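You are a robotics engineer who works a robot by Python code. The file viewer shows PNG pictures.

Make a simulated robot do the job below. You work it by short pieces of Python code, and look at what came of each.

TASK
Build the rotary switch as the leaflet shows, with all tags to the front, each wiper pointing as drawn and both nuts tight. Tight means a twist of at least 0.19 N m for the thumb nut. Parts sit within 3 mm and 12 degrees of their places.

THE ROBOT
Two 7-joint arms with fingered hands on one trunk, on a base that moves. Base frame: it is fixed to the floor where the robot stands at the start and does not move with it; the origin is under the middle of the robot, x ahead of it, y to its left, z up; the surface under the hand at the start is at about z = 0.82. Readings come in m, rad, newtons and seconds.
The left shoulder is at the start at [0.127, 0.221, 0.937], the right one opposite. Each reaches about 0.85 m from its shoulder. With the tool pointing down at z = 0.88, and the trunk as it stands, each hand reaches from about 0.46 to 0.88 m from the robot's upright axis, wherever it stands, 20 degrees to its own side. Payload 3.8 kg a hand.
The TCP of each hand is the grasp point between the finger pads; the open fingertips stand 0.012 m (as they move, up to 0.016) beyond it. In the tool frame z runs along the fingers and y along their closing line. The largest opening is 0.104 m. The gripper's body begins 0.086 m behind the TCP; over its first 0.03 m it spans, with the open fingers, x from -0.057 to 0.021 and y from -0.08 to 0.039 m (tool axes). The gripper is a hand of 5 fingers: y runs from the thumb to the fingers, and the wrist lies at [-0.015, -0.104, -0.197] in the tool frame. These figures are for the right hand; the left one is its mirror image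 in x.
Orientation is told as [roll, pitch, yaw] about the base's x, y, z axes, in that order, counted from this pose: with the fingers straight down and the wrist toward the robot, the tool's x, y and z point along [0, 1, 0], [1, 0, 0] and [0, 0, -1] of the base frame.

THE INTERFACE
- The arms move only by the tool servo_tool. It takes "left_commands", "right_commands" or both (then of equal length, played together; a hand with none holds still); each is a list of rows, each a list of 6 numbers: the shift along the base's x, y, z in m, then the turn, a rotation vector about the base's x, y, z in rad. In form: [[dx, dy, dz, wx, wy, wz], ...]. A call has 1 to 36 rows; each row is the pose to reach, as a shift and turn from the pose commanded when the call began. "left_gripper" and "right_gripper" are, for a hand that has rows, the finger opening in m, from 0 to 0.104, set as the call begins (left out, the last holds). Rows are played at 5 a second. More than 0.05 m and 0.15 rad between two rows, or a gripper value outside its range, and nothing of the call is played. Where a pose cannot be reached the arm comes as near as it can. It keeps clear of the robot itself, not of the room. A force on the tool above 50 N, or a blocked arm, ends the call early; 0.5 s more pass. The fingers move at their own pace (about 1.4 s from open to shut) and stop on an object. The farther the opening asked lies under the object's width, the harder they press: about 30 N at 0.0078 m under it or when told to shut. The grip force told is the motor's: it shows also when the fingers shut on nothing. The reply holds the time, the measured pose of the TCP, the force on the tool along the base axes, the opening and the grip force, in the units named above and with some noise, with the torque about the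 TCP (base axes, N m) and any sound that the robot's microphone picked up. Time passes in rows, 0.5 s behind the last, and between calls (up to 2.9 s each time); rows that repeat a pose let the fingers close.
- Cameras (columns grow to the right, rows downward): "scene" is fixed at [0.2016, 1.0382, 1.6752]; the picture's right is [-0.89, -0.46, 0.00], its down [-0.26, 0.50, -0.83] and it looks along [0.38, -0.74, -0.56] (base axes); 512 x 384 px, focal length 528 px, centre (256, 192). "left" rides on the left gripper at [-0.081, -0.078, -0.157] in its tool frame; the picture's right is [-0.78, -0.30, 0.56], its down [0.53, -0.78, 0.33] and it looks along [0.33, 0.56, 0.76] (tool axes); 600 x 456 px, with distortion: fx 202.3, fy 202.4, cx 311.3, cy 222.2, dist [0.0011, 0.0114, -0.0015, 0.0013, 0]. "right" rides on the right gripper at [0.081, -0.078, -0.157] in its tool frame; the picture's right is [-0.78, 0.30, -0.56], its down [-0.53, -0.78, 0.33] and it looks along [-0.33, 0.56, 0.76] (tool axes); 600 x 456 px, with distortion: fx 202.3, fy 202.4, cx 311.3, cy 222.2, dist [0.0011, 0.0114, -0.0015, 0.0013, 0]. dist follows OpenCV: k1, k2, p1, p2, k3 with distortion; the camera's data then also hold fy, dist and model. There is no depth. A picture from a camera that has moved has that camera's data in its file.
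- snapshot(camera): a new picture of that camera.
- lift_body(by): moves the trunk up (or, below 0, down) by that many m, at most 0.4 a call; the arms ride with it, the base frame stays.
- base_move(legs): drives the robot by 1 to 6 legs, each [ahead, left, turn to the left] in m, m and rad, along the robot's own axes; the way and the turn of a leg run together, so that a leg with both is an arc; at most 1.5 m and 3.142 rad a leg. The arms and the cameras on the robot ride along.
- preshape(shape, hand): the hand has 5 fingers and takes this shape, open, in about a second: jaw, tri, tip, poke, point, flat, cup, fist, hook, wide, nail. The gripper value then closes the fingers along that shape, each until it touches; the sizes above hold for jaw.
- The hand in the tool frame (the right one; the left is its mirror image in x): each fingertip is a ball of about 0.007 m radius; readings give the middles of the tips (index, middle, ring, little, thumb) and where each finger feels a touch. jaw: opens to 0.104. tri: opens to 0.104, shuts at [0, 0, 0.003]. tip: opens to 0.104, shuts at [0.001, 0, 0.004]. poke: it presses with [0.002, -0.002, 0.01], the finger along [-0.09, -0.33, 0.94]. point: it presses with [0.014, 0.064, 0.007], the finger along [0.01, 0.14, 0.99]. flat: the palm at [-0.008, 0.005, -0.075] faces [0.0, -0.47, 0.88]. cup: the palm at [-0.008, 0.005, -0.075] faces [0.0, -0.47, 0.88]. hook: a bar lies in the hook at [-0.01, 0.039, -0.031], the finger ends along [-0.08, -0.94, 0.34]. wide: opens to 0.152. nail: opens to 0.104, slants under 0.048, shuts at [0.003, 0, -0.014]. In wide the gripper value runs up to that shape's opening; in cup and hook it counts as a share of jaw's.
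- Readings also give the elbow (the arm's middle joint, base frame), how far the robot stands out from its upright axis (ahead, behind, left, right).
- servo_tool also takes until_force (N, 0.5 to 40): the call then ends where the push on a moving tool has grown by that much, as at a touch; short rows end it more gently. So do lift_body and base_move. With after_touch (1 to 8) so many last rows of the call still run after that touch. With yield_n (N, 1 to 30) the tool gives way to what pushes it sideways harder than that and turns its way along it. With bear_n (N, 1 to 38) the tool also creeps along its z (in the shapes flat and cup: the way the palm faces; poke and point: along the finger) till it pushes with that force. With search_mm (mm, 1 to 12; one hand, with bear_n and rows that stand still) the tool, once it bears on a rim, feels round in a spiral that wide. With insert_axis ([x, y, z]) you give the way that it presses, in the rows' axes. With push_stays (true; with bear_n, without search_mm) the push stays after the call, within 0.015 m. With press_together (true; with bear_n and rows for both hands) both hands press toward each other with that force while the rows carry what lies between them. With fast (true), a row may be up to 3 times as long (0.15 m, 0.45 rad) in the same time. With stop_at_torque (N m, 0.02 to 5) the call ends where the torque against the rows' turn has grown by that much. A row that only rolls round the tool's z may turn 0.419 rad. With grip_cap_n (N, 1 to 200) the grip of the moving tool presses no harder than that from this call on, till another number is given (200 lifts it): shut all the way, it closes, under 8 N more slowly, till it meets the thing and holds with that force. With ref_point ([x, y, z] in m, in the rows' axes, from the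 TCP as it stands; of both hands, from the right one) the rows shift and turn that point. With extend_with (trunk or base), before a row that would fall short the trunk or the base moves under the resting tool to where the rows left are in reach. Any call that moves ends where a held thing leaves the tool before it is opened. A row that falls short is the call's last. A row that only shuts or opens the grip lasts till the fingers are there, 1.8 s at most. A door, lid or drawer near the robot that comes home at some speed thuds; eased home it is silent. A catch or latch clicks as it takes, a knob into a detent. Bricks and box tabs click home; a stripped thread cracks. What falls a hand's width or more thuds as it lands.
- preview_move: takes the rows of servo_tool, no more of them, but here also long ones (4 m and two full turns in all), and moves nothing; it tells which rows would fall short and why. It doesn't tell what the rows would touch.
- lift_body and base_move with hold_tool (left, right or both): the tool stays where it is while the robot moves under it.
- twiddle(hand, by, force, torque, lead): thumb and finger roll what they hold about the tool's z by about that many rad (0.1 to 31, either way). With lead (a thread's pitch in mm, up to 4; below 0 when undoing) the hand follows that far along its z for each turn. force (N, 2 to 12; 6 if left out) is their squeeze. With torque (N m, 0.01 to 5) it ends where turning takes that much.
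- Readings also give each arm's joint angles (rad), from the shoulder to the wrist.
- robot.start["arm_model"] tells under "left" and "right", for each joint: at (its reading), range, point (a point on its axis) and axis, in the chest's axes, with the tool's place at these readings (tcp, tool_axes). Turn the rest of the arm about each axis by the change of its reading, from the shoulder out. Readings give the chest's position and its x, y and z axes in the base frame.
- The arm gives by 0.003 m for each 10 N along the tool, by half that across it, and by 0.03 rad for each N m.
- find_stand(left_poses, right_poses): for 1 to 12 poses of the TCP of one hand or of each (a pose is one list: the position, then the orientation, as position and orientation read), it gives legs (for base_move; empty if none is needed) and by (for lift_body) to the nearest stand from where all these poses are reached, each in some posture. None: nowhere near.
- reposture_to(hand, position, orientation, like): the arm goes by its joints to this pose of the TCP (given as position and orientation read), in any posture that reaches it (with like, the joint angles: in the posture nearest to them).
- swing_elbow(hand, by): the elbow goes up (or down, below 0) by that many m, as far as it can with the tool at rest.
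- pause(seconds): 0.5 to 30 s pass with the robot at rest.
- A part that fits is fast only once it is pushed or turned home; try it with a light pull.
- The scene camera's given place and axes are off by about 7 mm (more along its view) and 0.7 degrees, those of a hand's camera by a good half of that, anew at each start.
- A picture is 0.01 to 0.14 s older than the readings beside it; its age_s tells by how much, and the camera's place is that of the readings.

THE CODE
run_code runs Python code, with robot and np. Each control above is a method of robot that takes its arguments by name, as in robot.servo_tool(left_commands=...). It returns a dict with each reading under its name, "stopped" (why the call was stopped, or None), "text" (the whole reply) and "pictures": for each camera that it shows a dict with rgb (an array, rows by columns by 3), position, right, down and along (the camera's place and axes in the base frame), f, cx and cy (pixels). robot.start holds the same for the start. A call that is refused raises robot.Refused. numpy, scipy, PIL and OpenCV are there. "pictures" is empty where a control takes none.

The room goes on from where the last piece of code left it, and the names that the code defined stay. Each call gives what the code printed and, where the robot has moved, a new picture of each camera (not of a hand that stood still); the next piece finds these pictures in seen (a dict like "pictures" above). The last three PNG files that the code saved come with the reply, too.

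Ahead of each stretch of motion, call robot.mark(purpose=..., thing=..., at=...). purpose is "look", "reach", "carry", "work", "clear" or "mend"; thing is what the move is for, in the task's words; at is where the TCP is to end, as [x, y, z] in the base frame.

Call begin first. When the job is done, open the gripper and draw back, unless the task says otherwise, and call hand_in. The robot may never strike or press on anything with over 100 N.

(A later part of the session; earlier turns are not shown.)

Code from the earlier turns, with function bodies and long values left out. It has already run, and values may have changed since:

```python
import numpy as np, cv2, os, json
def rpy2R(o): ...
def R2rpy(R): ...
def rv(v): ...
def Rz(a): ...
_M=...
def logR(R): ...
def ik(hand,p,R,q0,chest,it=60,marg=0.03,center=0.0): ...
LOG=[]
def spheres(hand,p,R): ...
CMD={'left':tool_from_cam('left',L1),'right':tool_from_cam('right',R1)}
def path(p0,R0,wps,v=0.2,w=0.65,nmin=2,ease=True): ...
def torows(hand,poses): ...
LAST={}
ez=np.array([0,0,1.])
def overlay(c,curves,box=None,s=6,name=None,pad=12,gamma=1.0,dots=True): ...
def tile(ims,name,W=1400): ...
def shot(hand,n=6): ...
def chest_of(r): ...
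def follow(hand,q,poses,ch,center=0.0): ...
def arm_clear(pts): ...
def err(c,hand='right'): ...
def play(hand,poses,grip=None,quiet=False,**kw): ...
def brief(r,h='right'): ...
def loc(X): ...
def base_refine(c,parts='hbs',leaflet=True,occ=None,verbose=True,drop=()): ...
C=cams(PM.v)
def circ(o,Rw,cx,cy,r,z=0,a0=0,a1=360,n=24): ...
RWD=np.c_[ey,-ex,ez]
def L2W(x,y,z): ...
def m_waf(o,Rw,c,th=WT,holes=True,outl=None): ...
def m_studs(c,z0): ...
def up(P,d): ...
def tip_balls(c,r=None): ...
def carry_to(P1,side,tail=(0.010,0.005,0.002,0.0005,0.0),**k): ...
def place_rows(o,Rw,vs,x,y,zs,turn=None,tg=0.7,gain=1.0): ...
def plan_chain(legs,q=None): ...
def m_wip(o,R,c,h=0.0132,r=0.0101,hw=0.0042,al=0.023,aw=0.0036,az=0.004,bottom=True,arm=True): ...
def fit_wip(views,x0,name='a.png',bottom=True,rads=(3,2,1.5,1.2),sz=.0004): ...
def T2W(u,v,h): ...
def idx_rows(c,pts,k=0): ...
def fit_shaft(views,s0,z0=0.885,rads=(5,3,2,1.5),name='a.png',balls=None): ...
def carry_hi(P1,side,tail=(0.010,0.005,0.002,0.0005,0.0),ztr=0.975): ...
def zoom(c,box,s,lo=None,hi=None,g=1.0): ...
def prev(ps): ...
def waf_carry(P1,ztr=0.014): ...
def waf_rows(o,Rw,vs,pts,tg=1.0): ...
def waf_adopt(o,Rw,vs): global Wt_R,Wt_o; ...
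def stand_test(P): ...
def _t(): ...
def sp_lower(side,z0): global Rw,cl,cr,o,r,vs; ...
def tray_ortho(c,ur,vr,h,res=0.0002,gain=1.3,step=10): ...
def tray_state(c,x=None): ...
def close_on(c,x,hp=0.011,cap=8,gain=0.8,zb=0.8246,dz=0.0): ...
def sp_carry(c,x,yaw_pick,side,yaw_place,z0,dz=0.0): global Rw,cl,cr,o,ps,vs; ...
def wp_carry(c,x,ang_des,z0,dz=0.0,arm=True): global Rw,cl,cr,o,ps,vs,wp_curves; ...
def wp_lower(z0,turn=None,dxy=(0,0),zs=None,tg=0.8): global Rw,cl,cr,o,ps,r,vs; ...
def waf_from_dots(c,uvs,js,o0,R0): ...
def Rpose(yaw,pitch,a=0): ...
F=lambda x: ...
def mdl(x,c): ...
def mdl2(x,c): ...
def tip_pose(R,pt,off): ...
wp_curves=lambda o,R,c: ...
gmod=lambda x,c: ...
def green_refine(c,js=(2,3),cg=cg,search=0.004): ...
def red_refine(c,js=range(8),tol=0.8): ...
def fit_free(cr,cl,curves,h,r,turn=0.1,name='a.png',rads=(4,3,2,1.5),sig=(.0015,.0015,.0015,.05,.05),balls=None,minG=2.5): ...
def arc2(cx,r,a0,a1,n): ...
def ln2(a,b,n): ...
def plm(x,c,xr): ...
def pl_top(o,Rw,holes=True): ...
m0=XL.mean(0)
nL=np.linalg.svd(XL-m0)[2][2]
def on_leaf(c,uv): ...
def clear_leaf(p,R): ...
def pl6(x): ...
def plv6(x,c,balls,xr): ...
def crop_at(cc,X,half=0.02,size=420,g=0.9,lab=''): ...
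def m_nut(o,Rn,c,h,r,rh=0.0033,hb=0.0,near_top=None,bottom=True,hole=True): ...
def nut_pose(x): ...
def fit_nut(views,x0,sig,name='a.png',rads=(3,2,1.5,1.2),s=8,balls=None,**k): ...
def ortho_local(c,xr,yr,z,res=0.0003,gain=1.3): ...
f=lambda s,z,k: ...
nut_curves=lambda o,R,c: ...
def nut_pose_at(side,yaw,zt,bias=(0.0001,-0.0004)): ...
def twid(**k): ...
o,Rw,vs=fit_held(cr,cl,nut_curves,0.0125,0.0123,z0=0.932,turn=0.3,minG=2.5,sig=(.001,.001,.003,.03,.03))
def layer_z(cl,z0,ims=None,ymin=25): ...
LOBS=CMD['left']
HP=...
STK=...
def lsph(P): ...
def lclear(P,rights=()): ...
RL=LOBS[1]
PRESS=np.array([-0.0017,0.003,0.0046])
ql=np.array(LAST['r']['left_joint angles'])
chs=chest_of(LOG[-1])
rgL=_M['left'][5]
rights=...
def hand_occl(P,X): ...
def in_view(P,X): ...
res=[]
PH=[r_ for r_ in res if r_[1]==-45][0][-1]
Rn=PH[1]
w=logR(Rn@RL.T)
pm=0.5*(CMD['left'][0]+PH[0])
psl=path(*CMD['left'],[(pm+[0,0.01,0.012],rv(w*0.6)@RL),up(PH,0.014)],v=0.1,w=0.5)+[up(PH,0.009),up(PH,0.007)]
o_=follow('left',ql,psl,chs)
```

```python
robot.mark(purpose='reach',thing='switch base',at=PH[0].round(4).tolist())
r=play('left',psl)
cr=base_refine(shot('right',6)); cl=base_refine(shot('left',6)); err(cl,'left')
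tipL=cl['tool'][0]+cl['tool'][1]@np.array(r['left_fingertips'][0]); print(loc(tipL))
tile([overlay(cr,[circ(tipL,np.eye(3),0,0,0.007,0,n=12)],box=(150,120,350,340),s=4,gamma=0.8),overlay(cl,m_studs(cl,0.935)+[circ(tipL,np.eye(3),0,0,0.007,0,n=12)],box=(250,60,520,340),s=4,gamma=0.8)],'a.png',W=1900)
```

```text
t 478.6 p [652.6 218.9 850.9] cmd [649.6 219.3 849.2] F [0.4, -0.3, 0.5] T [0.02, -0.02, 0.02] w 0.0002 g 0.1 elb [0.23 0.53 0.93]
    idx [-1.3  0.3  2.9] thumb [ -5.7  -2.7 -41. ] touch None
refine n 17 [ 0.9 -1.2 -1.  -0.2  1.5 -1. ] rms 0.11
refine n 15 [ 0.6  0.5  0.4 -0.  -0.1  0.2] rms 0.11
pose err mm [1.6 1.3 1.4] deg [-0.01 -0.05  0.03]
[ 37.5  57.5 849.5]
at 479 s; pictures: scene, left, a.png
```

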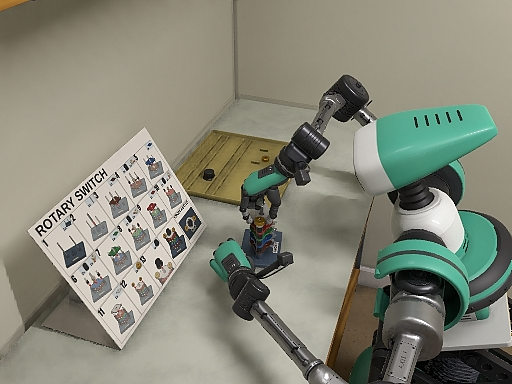

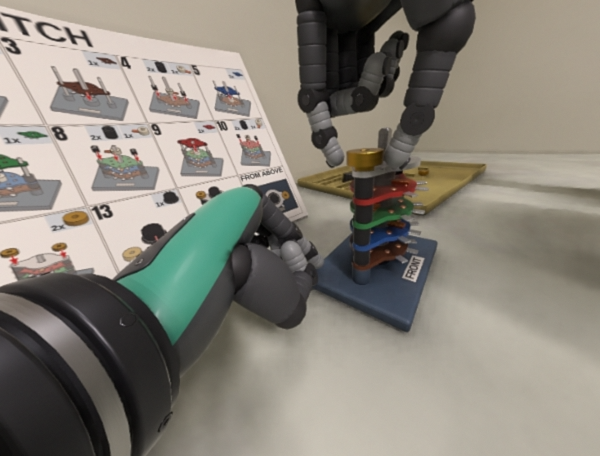

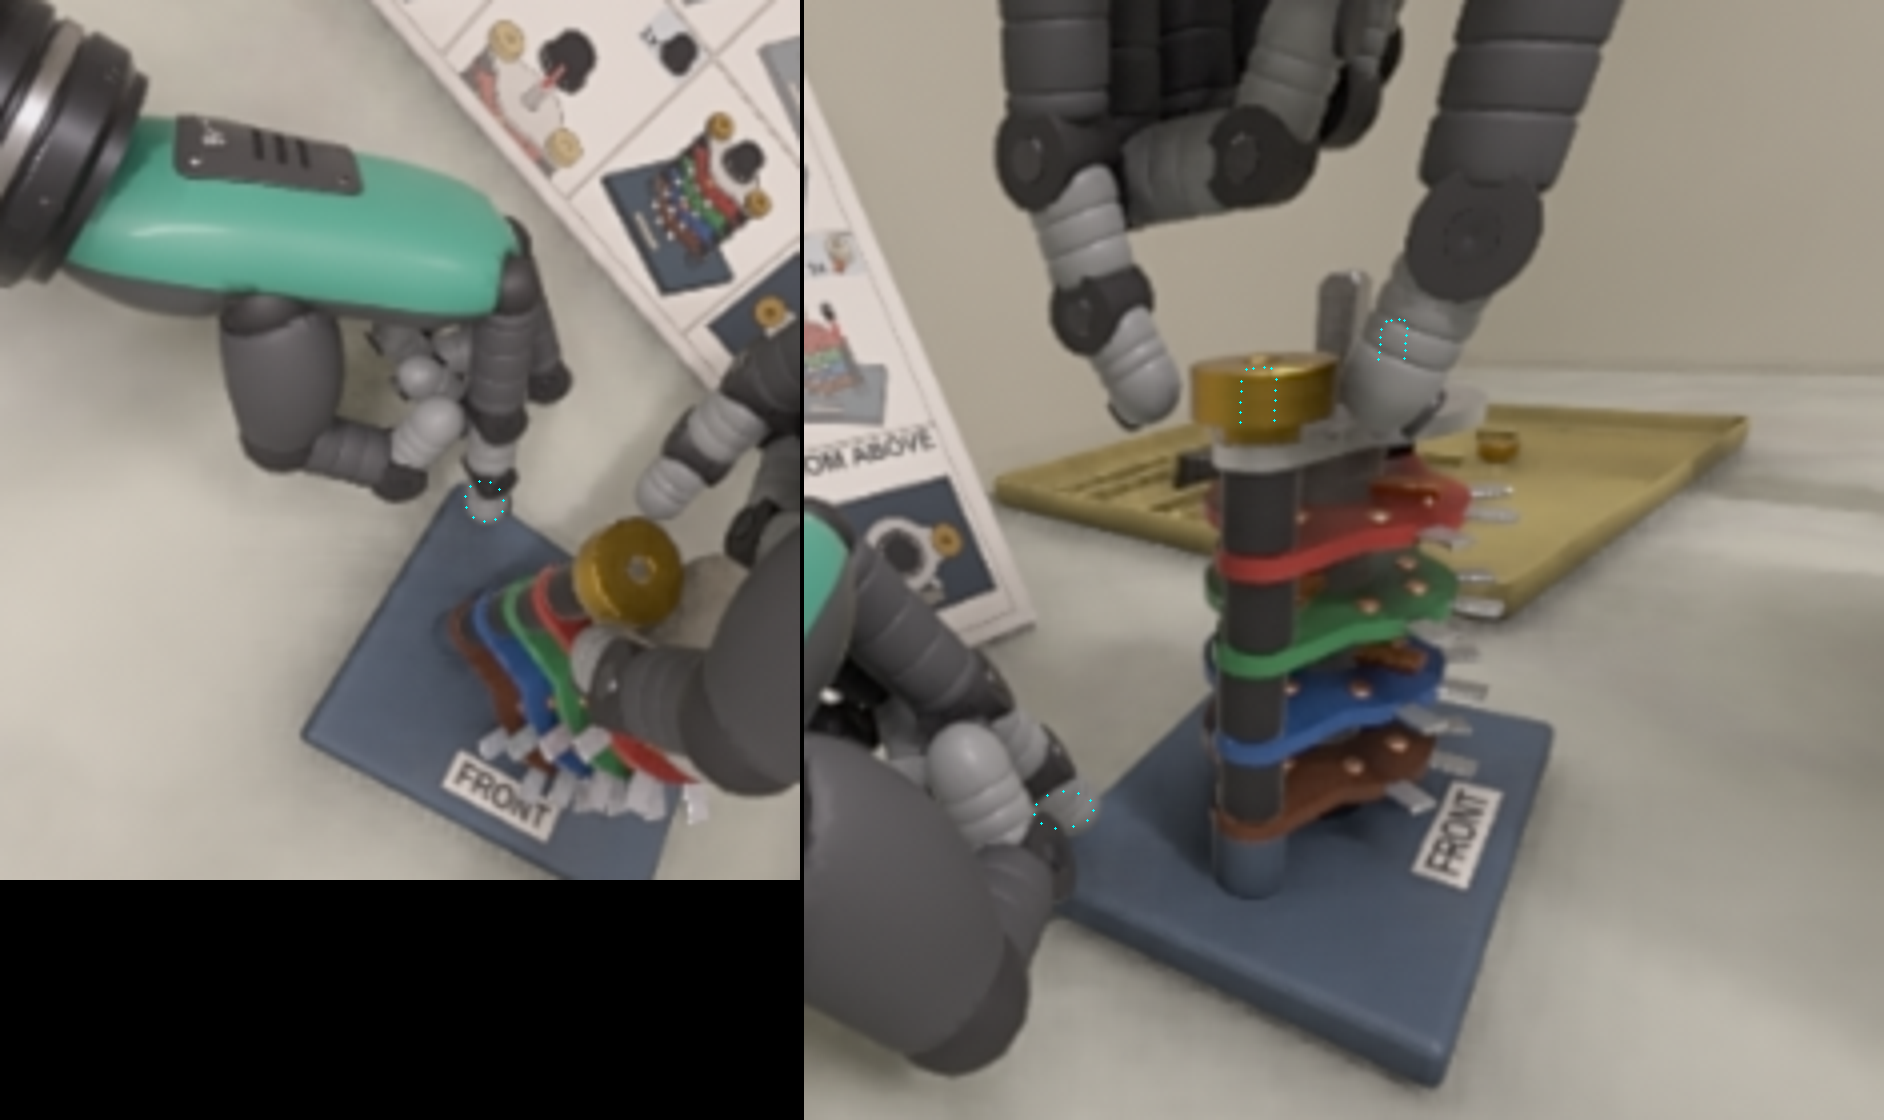

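```python
P=CMD['left']; d=L2W(35,51,0)-np.r_[tipL[:2],0]
ps=[(P[0]+d*k+[0,0,-z],P[1]) for k,z in ((0.6,0.001),(1,0.003),(1,0.005),(1,0.007),(1,0.009),(1,0.011),(1,0.013))]
robot.mark(purpose='work',thing='switch base',at=ps[-2][0].round(4).tolist())
r=play('left',ps,until_force=2.5)
P=CMD['left']; fd=np.array([-0.02,-0.35,-0.94])
r=play('left',[(P[0]+fd*s,P[1]) for s in (0.001,0.002,0.003,0.003,0.003)])
cl=base_refine(shot('left',6)); err(cl,'left'); print(loc(cl['tool'][0]+cl['tool'][1]@np.array(r['left_fingertips'][0])))
overlay(cl,m_studs(cl,0.935)+nut_curves(L2W(0,40,0.9331),Rw,cl),box=(250,100,470,340),s=5,gamma=0.8,name='a.png')
```

```text
t 480.6 p [650.3 212.9 841.3] cmd [649.5 212.4 841.3] F [0.3, 0.3, 0.9] T [0.0, -0.02, 0.03] w 0.0002 g 0.0 elb [0.24 0.53 0.92]
    idx [-1.3  0.3  2.9] thumb [ -5.7  -2.7 -41. ] touch [[0.002, 0.0006, 0.0087], None, None, None, None]
    >> stopped in row 7 (left hand): the force on the tool changed by as much as was asked; the commanded pose now lies on the row's line, as far along as the tool got
t 481.7 p [649.5 211.3 839.6] cmd [649.4 211.3 838.5] F [-1.89, 1.31, 6.02] T [-0.03, -0.04, 0.0] w 0.0002 g 0.1 elb [0.24 0.53 0.92]
    idx [-2.5  2.   3.2] thumb [ -5.7  -2.7 -41. ] touch [[0.0031, 0.0041, 0.0094], None, None, None, None]
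refine n 18 [-0.5  1.3 -0.1 -0.6 -0.4  1.4] rms 0.08
pose err mm [0.3 1.5 0.9] deg [-0.   -0.36  0.07]
[ 33.7  49.1 839.6]
at 482 s; pictures: scene, left, a.png
```

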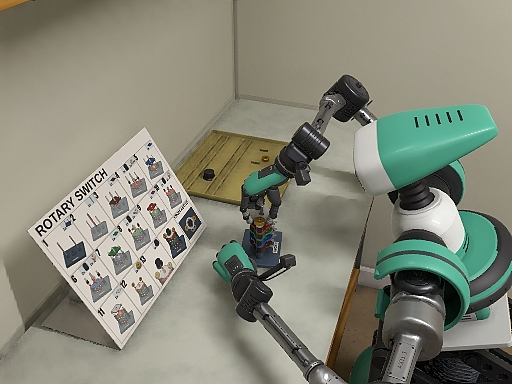

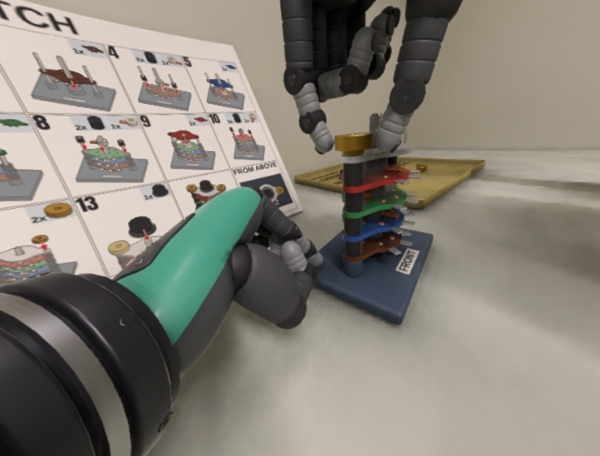

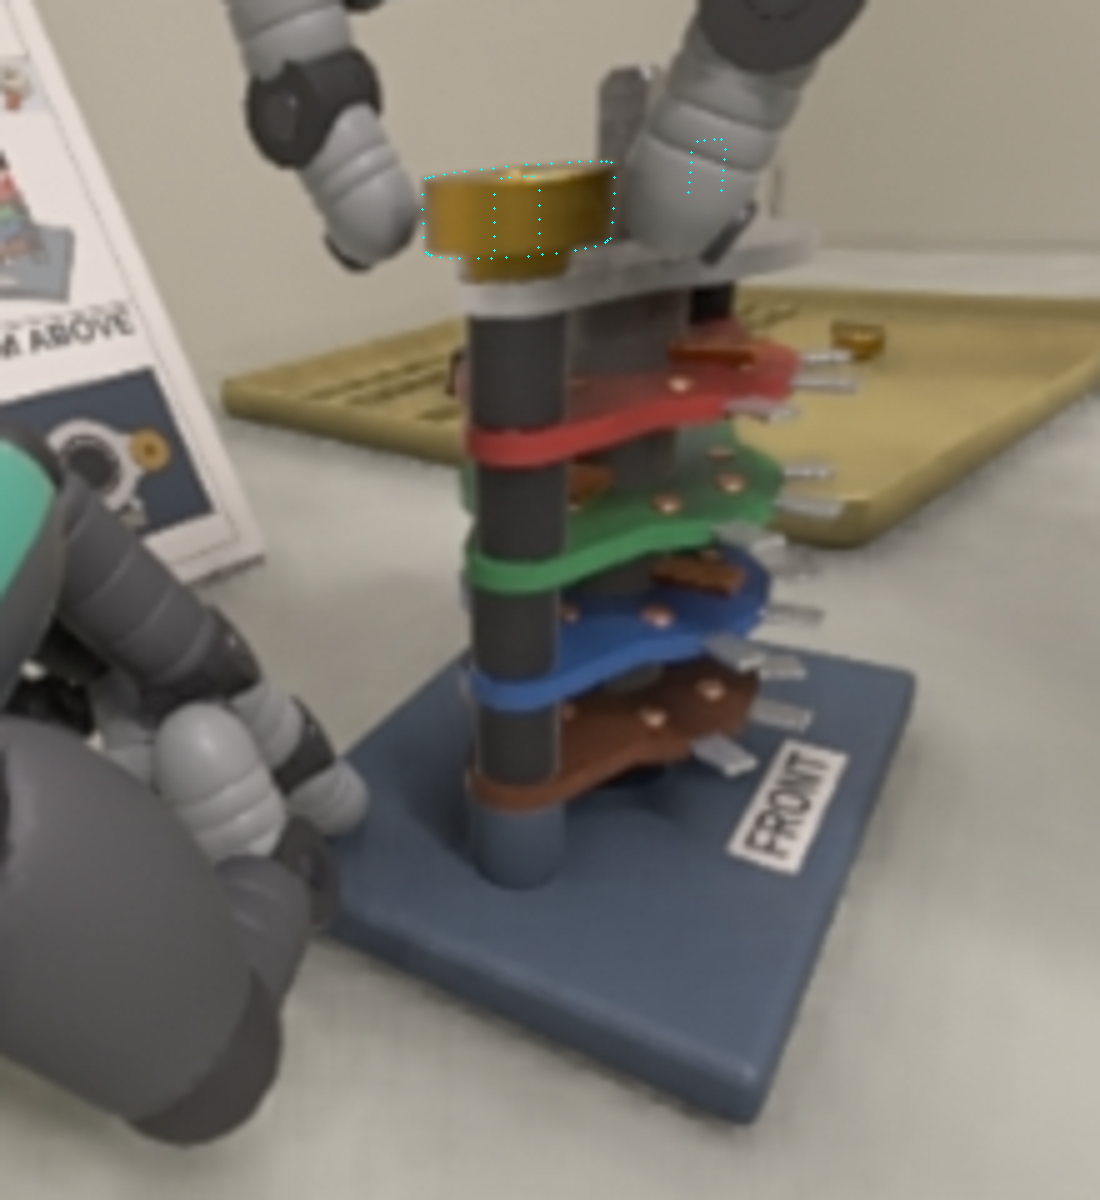

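```python
def play2(psr,psl,grip=None,**kw):
    a=dict(right_commands=torows('right',psr),left_commands=torows('left',psl))
    if grip is not None: a['right_gripper']=grip
    r=robot.servo_tool(**a,**kw); LOG.append({k:v for k,v in r.items() if k!='pictures'}); LAST['r']=r; CMD['right']=psr[-1]; CMD['left']=psl[-1]
    LAST['p']=np.array(r['right_position']); LAST['R']=rpy2R(r['right_orientation']); brief(r); print('   left F',r.get('left_mean force',r['left_wrist_force']),r.get('stopped')); return r
print(CMD['right'][0])
ZN=CMD['right'][0][2]-0.0022
Q=nut_pose_at(1,25,ZN); PLf=(CMD['left'][0]+fd*0.002,CMD['left'][1])
robot.mark(purpose='work',thing='thumb nut',at=Q[0].round(4).tolist())
r=play2([Q,Q],[PLf,PLf])
r=play('right',[Q,Q,Q],grip=0.0,grip_cap_n=24)
cl=base_refine(shot('left',6)); cr=base_refine(shot('right',6))
tile([zoom(cl,(300,110,410,200),9,g=0.8),zoom(cr,(270,220,360,310),9,g=0.8)],'a.png',W=1900)
```

```text
[0.6231 0.1882 0.9474]
t 483.5 p [623.6 187.3 945.7] cmd [623.1 188.2 945.2] F [0.1, -0.7, 0.1] T [-0.01, 0.01, 0.01] w 0.0264 g 0.0 elb [ 0.57 -0.19  1.1 ]
    idx [ 0.2 20.6  2.7] thumb [  0.  -21.8   3. ] touch None
   left F [-2.1, 1.9, 9.5] None
t 485.2 p [623.4 187.5 945.4] cmd [623.1 188.2 945.2] F [-0.52, 0.72, 0.19] T [0.01, 0.03, 0.02] w 0.0148 g 23.9 elb [ 0.57 -0.19  1.1 ]
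    idx [ 1.  13.6  3.5] thumb [  0.4 -17.9   2.8] touch [[-0.0004, 0.0114, 0.0043], None, None, None, [0.0004, -0.0141, 0.0027]]
refine n 17 [-0.1  0.7 -0.1 -0.9 -0.2  0.8] rms 0.09
refine n 18 [ 0.3 -0.1  0.1 -0.3  0.2  0.1] rms 0.08
at 485 s; pictures: scene, right, a.png
```

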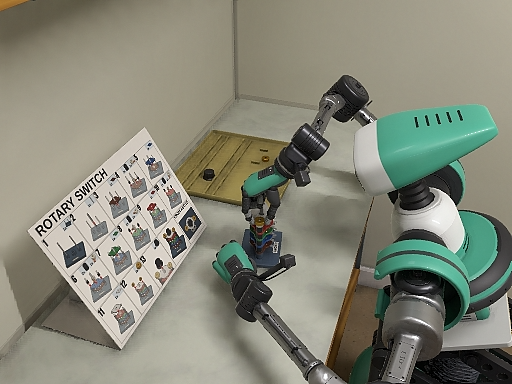

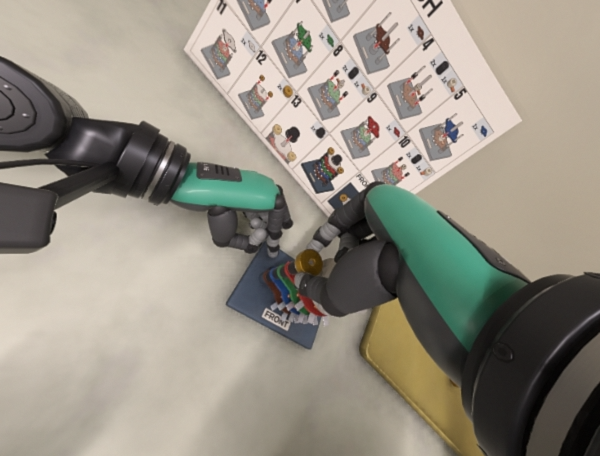

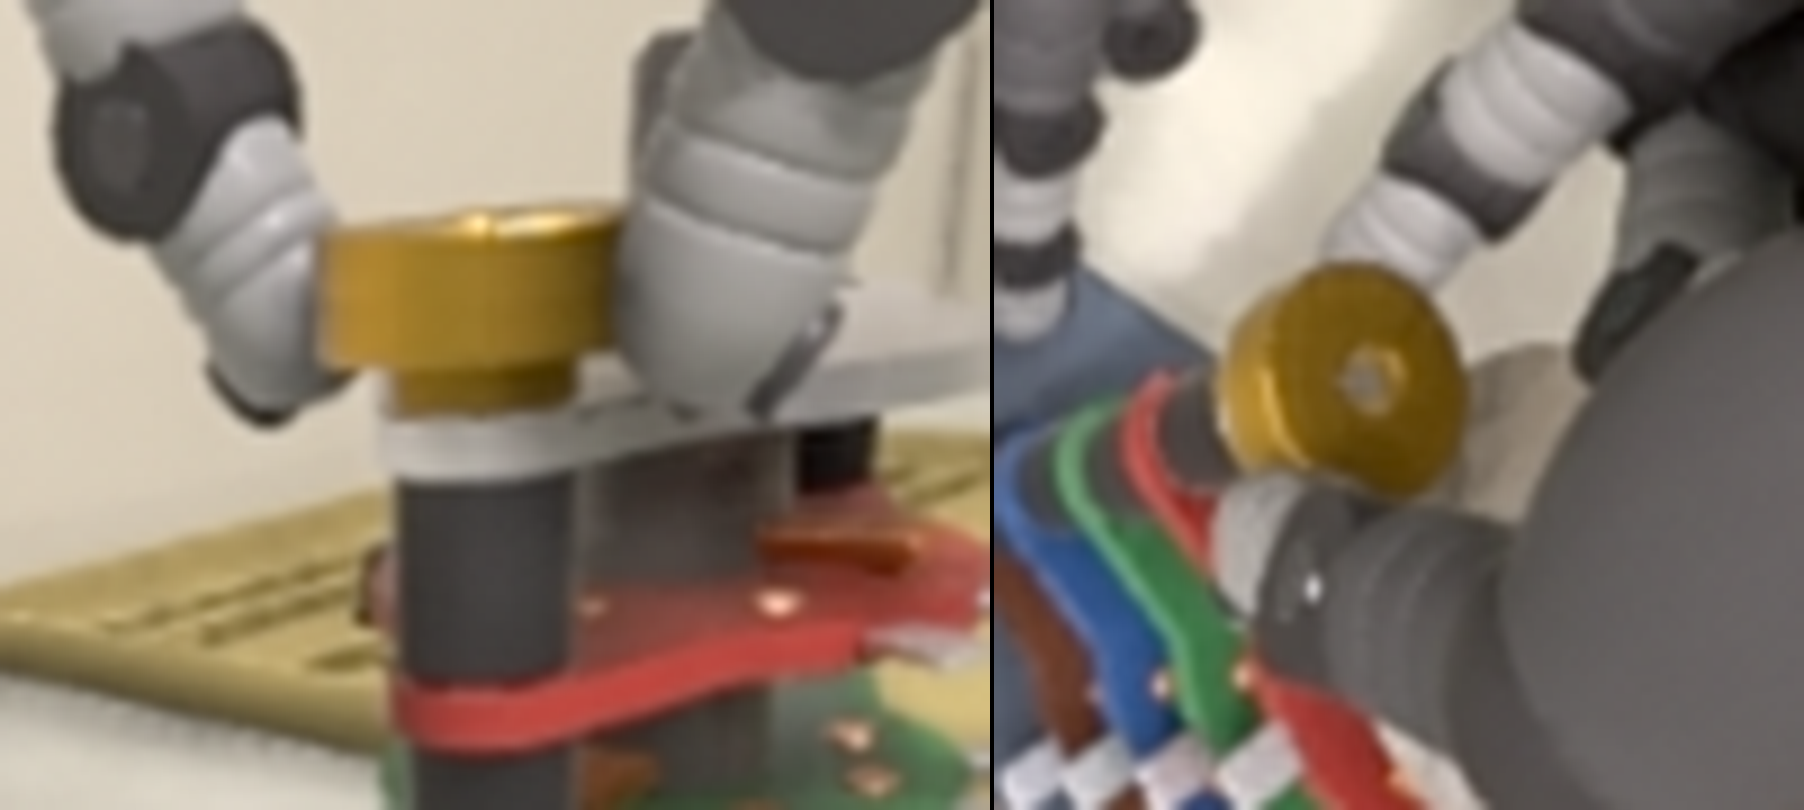

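```python
def turn_rows(angs,off=(0.0003,-0.0012,0)):
    P=CMD['right']; ctr=P[0]+P[1]@np.array(off); return [(ctr+Rz(a)@(P[0]-ctr),Rz(a)@P[1]) for a in angs]
def torque_now(n=1):
    r=robot.snapshot(camera='scene'); return r.get('right_torque')
r=play('right',turn_rows(-np.arange(1,18)*2.0),stop_at_torque=0.25)
print(np.degrees(r['right_orientation']),np.degrees(R2rpy(CMD['right'][1])),r['left_wrist_force'],r['left_torque'])
print(list(robot.snapshot(camera='scene').keys())[:30])
cl=base_refine(shot('left',6)); cr=base_refine(shot('right',6))
tile([overlay(cl,m_studs(cl,0.935)+m_waf(L2W(0,0,0.8525),RWD,cl,holes=False),box=(290,110,450,330),s=5,gamma=0.8),zoom(cr,(270,220,360,310),9,g=0.8)],'a.png',W=1900)
```

```text
t 488.9 p [623.8 187.  945.7] cmd [623.  187.5 945.2] F [-0.5, 2.3, 0.1] T [0.04, 0.0, 0.1] w 0.0142 g 23.9 elb [ 0.55 -0.14  1.12]
    idx [ 0.4 11.4  2.8] thumb [  1.8 -15.7   2.7] touch [[0.001, 0.0102, 0.0037], None, None, None, [0.0013, -0.0132, 0.0028]]
[ 0.2865 -0.0573 -8.8808] [ 0.  0. -9.] [0.7, -0.2, 9.0] [-0.05, -0.04, 0.02]
['stopped', 'text', 'taken', 'pictures']
refine n 17 [-0.1 -0.3 -0.  -0.6 -0.4 -0.1] rms 0.09
refine n 12 [ 0.5  0.  -1.1 -0.   1.2  0. ] rms 0.14
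at 489 s; pictures: scene, right, a.png
```

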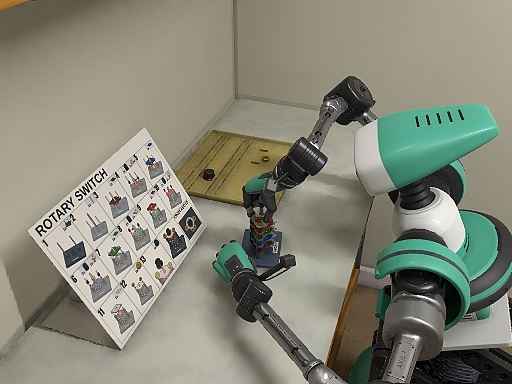

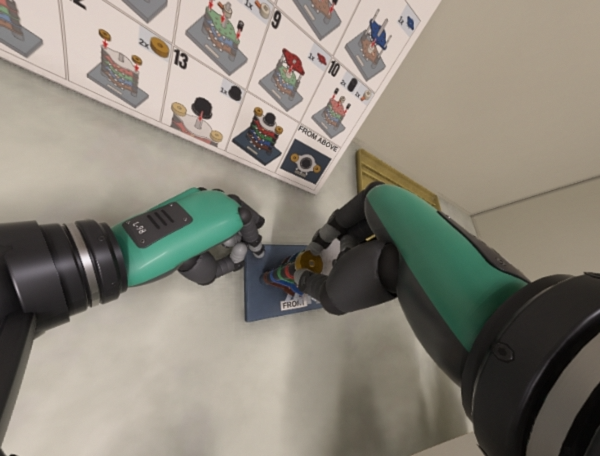

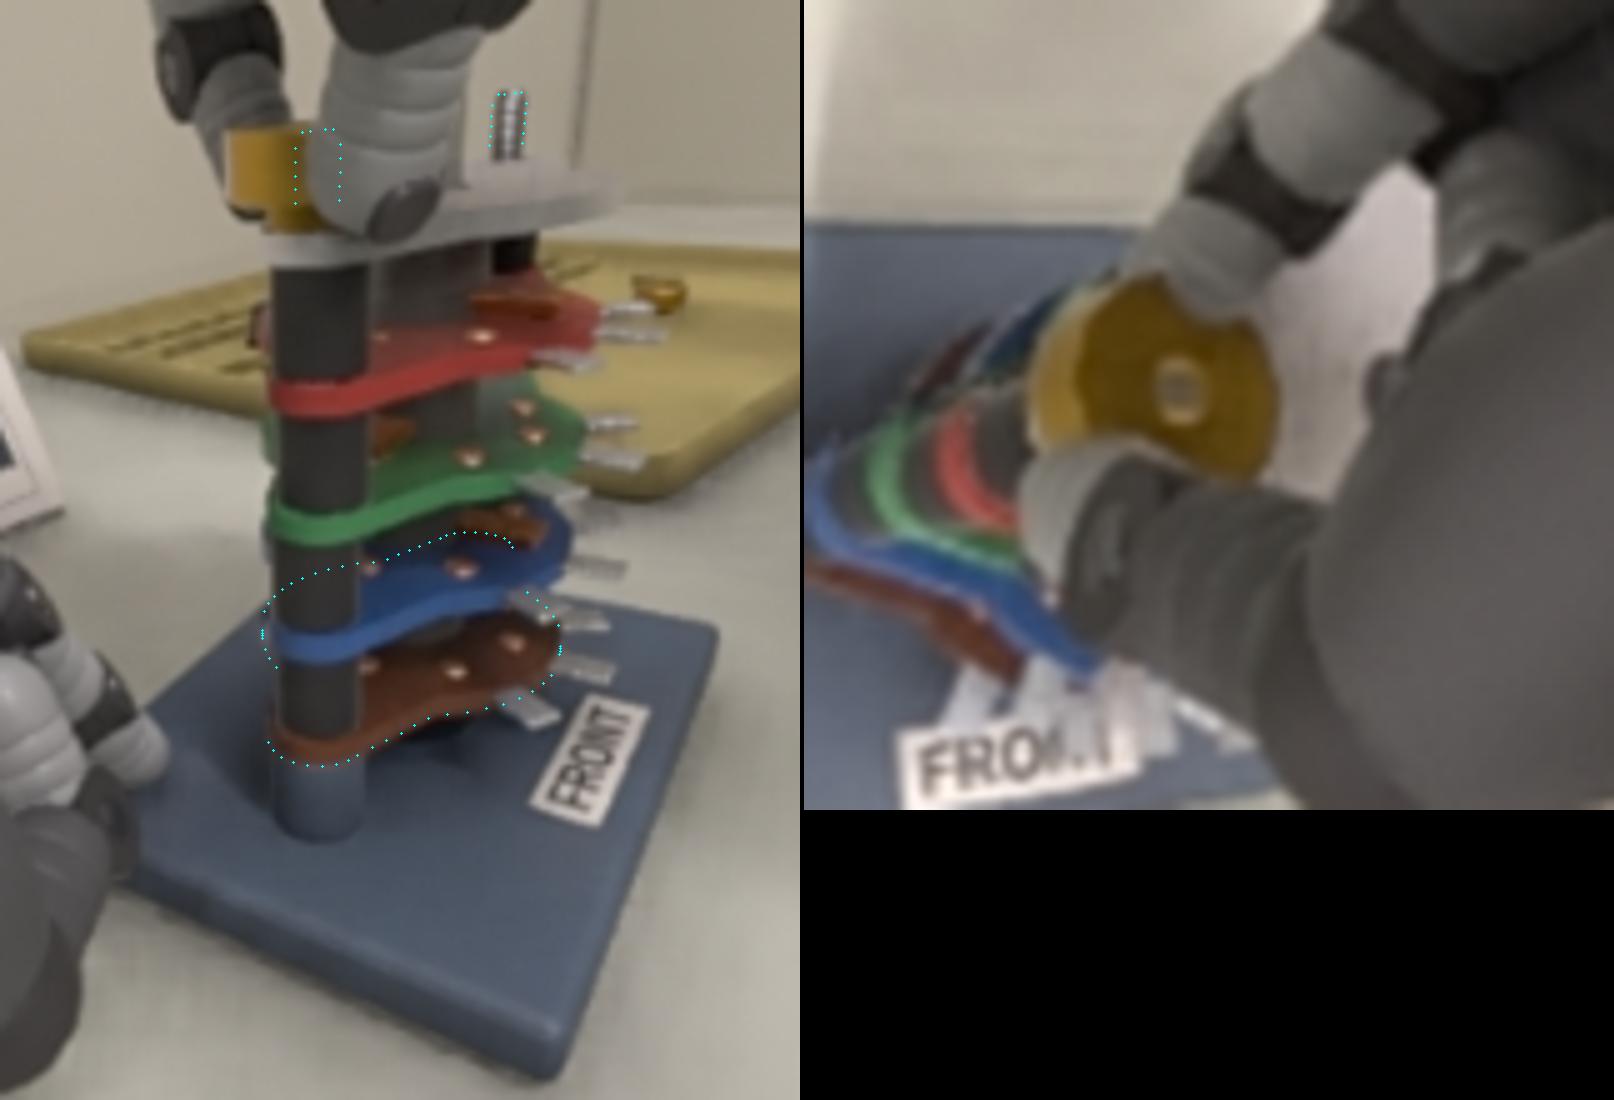

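```python
def twist(n=4):
    T_=[]
    for i in range(n):
        r=robot.pause(seconds=0.5); LOG.append({k:v for k,v in r.items() if k!='pictures'}); LAST['r']=r; T_.append(r['right_torque'])
    T_=np.array(T_); print('torque',T_[:,2],'mean',T_.mean(0).round(3),'F',r.get('right_mean force'),'g',r['right_grasp_force'],np.round(np.array(r['right_fingertips'])[[0,4]]*1000,1).tolist()); return T_[:,2].mean()
twist(3)
x=fit_nut([cr],np.r_[L2W(0,40,0.9331),np.radians(10),0.0125,0.0123],[.001,.001,0,.3,0,0],name='a.png',hb=0.0035,balls=tip_balls(cr),s=14,rads=(2,1.5,1.2))
```

```text
torque [0.08 0.09 0.06] mean [0.007 0.01  0.077] F [-1.05, 3.72, -0.23] g 24.5 [[0.4, 11.4, 2.8], [1.8, -15.7, 2.7]]
nut [622.  188.1 933.1] 12.3 h,r [12.5 12.3] [415.8 -27.3]
at 491 s; pictures: scene, a.png
```

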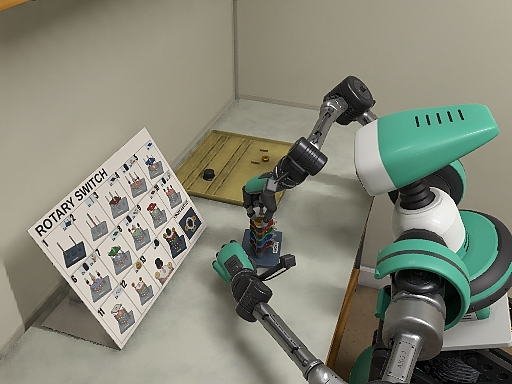

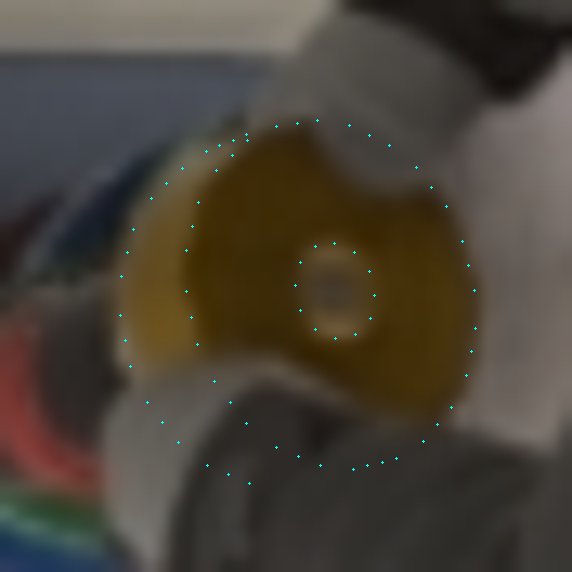

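```python
Q=nut_pose_at(1,45,ZN); P=CMD['right']
ps=[P,P]+path(*P,[Q],v=0.05,w=0.7)
r=play('right',ps,grip=0.024)
cr=base_refine(shot('right',8)); cl=base_refine(shot('left',8)); C['Na']=cr; C['La']=cl
def nut_angle(cr,side,ims,a0s=(0,10,20)):
    out=[]
    for a0 in a0s:
        x=fit_nut([cr],np.r_[L2W(0,40*side,0.9331),np.radians(a0),0.0125,0.0123],[.001,.001,0,.3,0,0],name=ims if a0==a0s[-1] else None,hb=0.0035,balls=tip_balls(cr),s=14,rads=(2,1.5,1.2,1.2)); out.append(np.degrees(x[3])%30)
    return np.round(out,1)
ims=[]; print(nut_angle(cr,1,ims)); ims.append(zoom(cr,(285,240,330,290),14,g=0.7)); ims.append(zoom(cl,(325,125,385,165),12,g=0.8)); tile(ims,'a.png',W=1950)
```

```text
t 494.9 p [622.6 187.8 944.1] cmd [623.1 188.5 945.2] F [0.1, 0.1, 0.1] T [0.0, -0.03, -0.02] w 0.0228 g 0.0 elb [ 0.59 -0.22  1.07]
    idx [-0.4 18.2  4.1] thumb [ -0.1 -19.9   2.6] touch [None, None, None, None, [0.0005, -0.0133, 0.0029]]
refine n 18 [ 0.2  0.8 -0.9 -0.2  1.2  1.1] rms 0.09
refine n 18 [-0.1 -0.3 -0.  -0.8 -0.5 -0.1] rms 0.09
nut [623.  188.6 933.1] -5.7 h,r [12.5 12.3] [416.1 -26.3]
nut [622.9 188.7 933.1] 16.3 h,r [12.5 12.3] [416.2 -26.3]
nut [622.9 188.7 933.1] 19.1 h,r [12.5 12.3] [416.2 -26.3]
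[24.3 16.3 19.1]
at 495 s; pictures: scene, right, a.png
```

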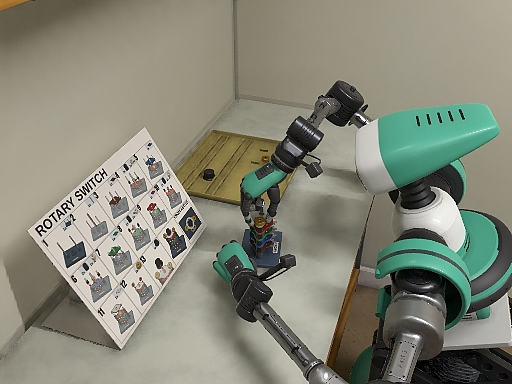

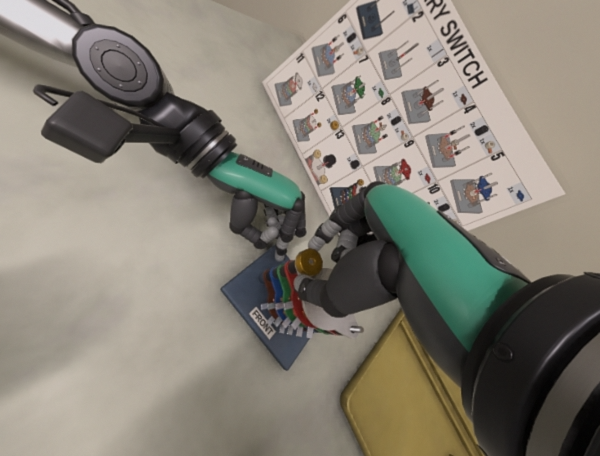

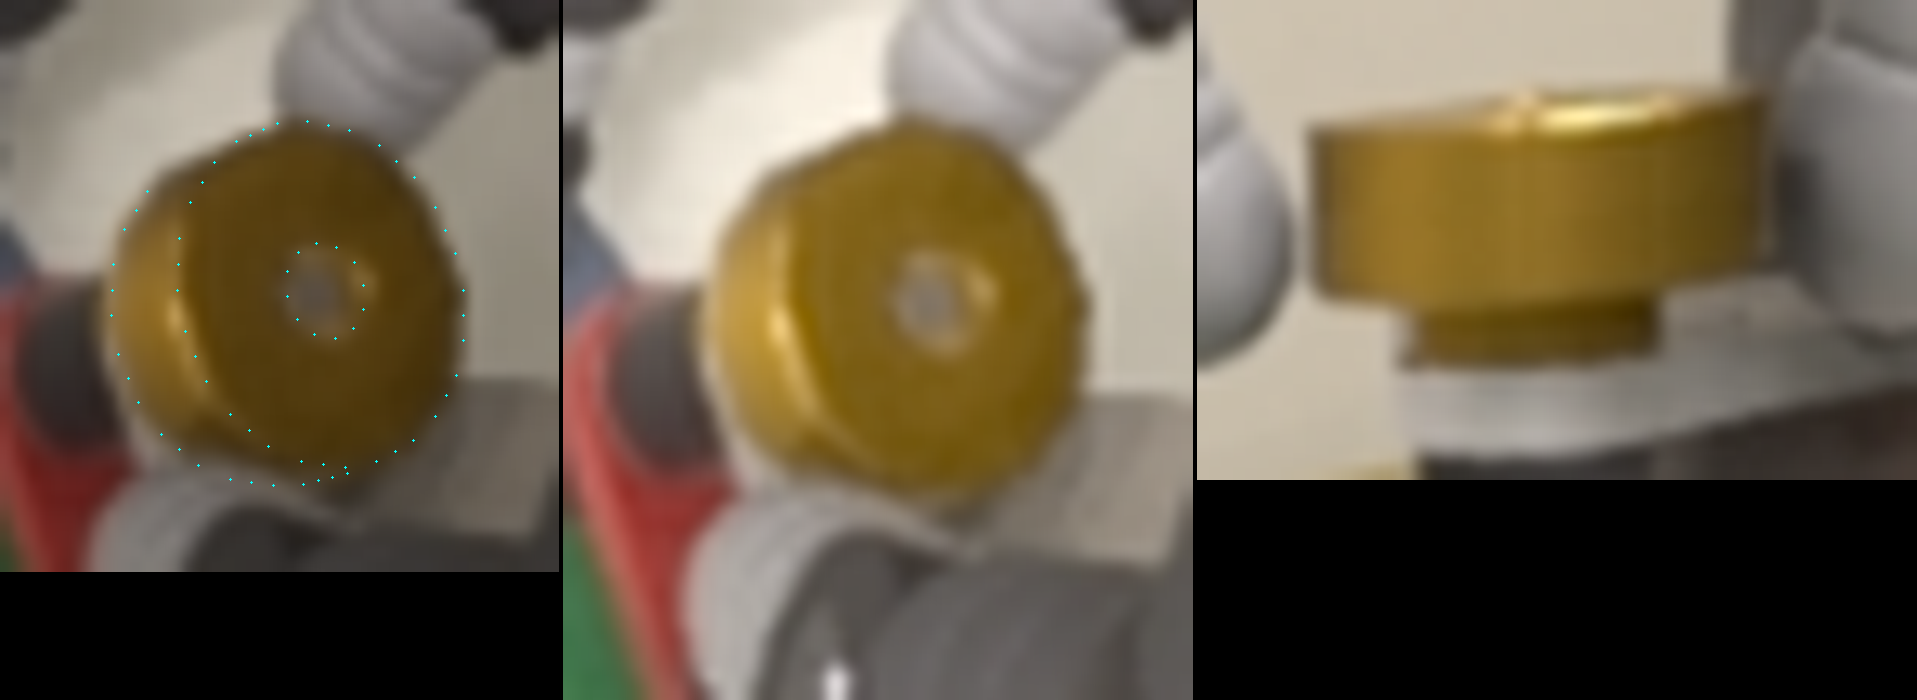

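```python
Q=CMD['right']
r=play('right',[Q,Q],grip=0.0,grip_cap_n=20)
r=play('right',turn_rows(-np.arange(1,19)*2.8),stop_at_torque=0.25)
print(np.degrees(R2rpy(CMD['right'][1])).round(1),r['left_wrist_force']); twist(2)
cr=base_refine(shot('right',6)); cl=base_refine(shot('left',6))
tile([zoom(cr,(275,230,340,300),10,g=0.7),zoom(cl,(315,115,405,185),10,g=0.8)],'a.png',W=1950)
```

```text
t 496.2 p [624.5 187.2 944.5] cmd [623.1 188.5 945.2] F [1.01, -0.35, 0.58] T [-0.01, 0.01, 0.02] w 0.0151 g 19.5 elb [ 0.59 -0.22  1.07]
    idx [ 0.9 11.3  3.7] thumb [ -3.1 -14.    2.9] touch [[0.0016, 0.0096, 0.0024], None, None, None, [-0.0024, -0.0129, 0.0019]]
t 500.1 p [623.5 185.4 944.9] cmd [623.2 187.5 945.2] F [-0.4, -2.9, -0.3] T [-0.04, -0.01, 0.1] w 0.0111 g 20.1 elb [ 0.55 -0.15  1.12]
    idx [1.1 9.4 3. ] thumb [ -4.2 -14.7   2.3] touch [[0.0013, 0.0091, 0.0032], None, None, None, [-0.0034, -0.0128, 0.0022]]
[ 0.   0.  -5.4] [0.1, -0.4, 6.5]
torque [0.14 0.13] mean [-0.02   0.005  0.135] F [-0.68, -3.68, 0.59] g 19.9 [[1.1, 9.4, 3.0], [-4.2, -14.7, 2.3]]
refine n 12 [ 0.3  0.1 -0.6 -0.4  0.8  0.3] rms 0.11
refine n 17 [-0.5  0.5 -1.8 -0.4  0.3  0.6] rms 0.1
at 501 s; pictures: scene, right, a.png
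```

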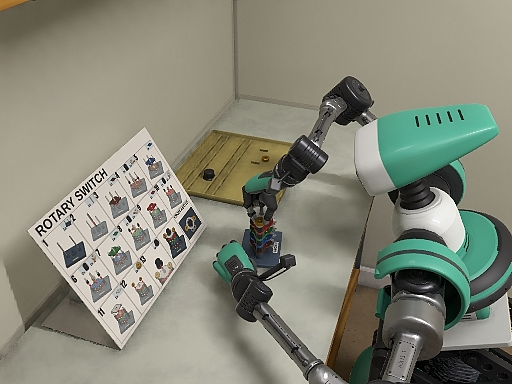

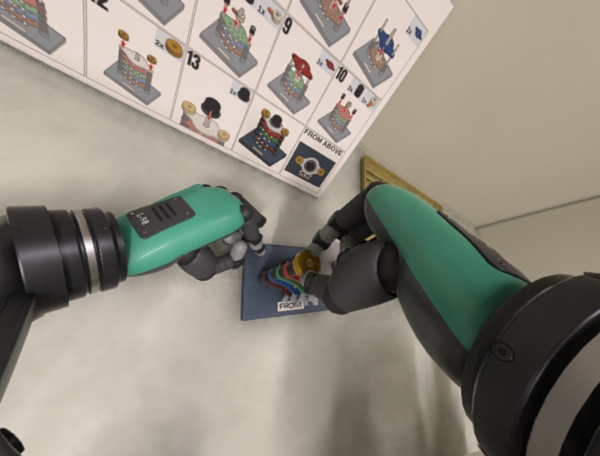

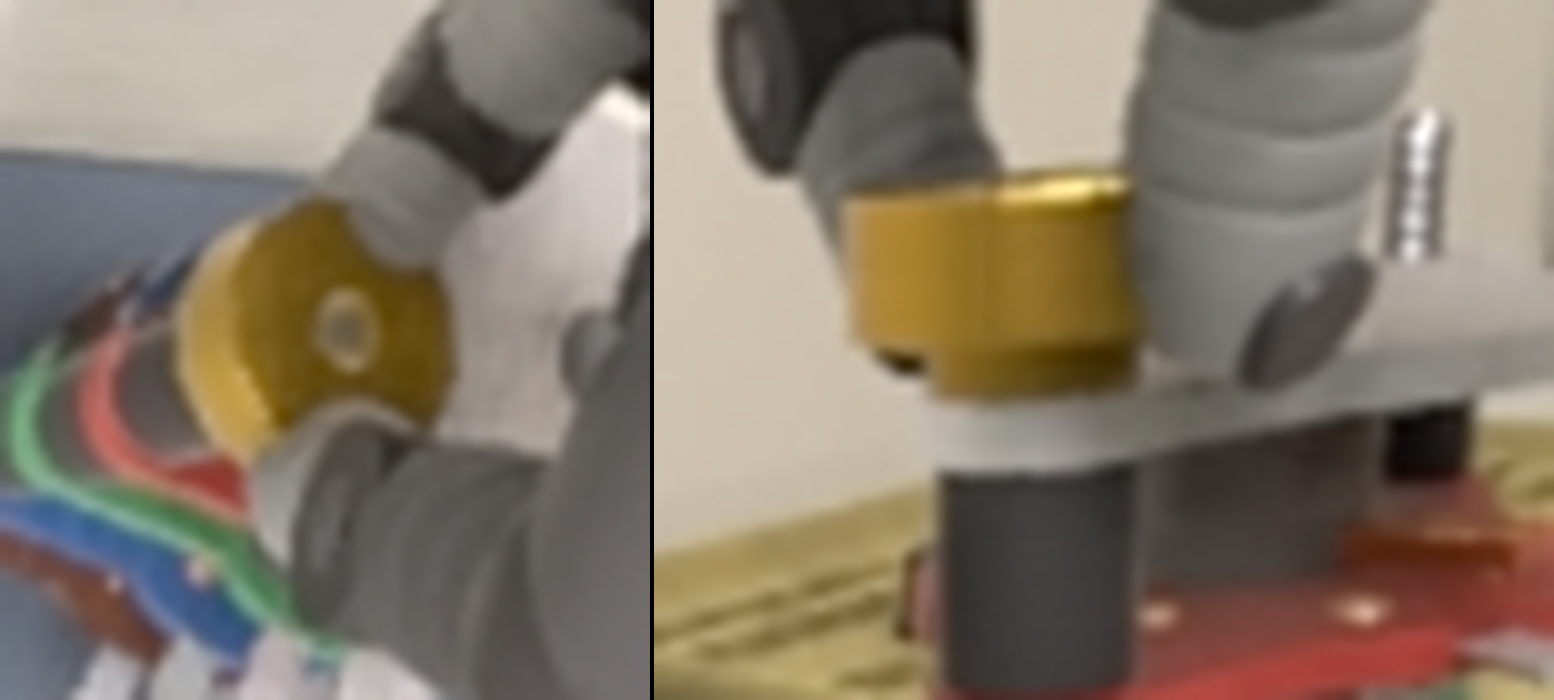

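```python
def stroke(side,y0=48,y1=-6,cap=18,zt=None,stop=0.26,step=4.5):
    zt=ZN if zt is None else zt
    P=CMD['right']; Q=nut_pose_at(side,y0,zt)
    r=play('right',[P,P]+path(*P,[Q],v=0.05,w=0.7),grip=0.027,quiet=True)
    r=play('right',[Q],grip=0.0,grip_cap_n=cap)
    n=int(np.ceil((y0-y1)/step)); r=play('right',turn_rows(-np.linspace(0,y0-y1,n+1)[1:]),stop_at_torque=stop)
    print('yaw',np.degrees(R2rpy(CMD['right'][1]))[2].round(1),'left F',r['left_wrist_force'],'stopped',r.get('stopped')); return r
ZN-=0.0006
r=stroke(1); tq=twist(2)
cr=base_refine(shot('right',6)); cl=base_refine(shot('left',6))
tile([zoom(cr,(275,230,340,300),10,g=0.7),zoom(cl,(315,115,405,185),10,g=0.8)],'a.png',W=1950)
```

```text
t 505.7 p [625.3 187.9 944. ] cmd [623.1 188.5 944.6] F [0.71, 0.06, 0.52] T [-0.03, 0.01, -0.03] w 0.0215 g 17.9 elb [ 0.59 -0.22  1.07]
    idx [ 1.4 15.3  3.7] thumb [ -0.3 -21.    3.3] touch None
t 510.2 p [625.5 184.  944.9] cmd [625.5 184.  944.9] F [3.3, -3.2, -1.4] T [0.01, 0.05, -0.02] w 0.0026 g 18.0 elb [ 0.55 -0.15  1.12]
    idx [2.9 4.2 1.9] thumb [-3.7  3.3 -0.8] touch None
    >> stopped in row 12 (right hand): the held thing left the tool; the commanded pose is now the measured one
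yaw -6.3 left F [-1.7, -0.6, 3.6] stopped stopped in row 12 (right hand): the held thing left the tool; the commanded pose is now the measured one
torque [-0.01 -0.05] mean [ 0.005 -0.02  -0.03 ] F [3.75, -2.8, -0.18] g 18.2 [[2.1, 4.1, 2.6], [-4.1, 3.5, -0.8]]
refine n 12 [-0.2 -0.3 -0.4 -0.5  0.6  0. ] rms 0.1
refine n 17 [ 0.4 -0.3 -1.1 -1.2  0.7 -0.2] rms 0.13
at 511 s; pictures: scene, right, a.png
```

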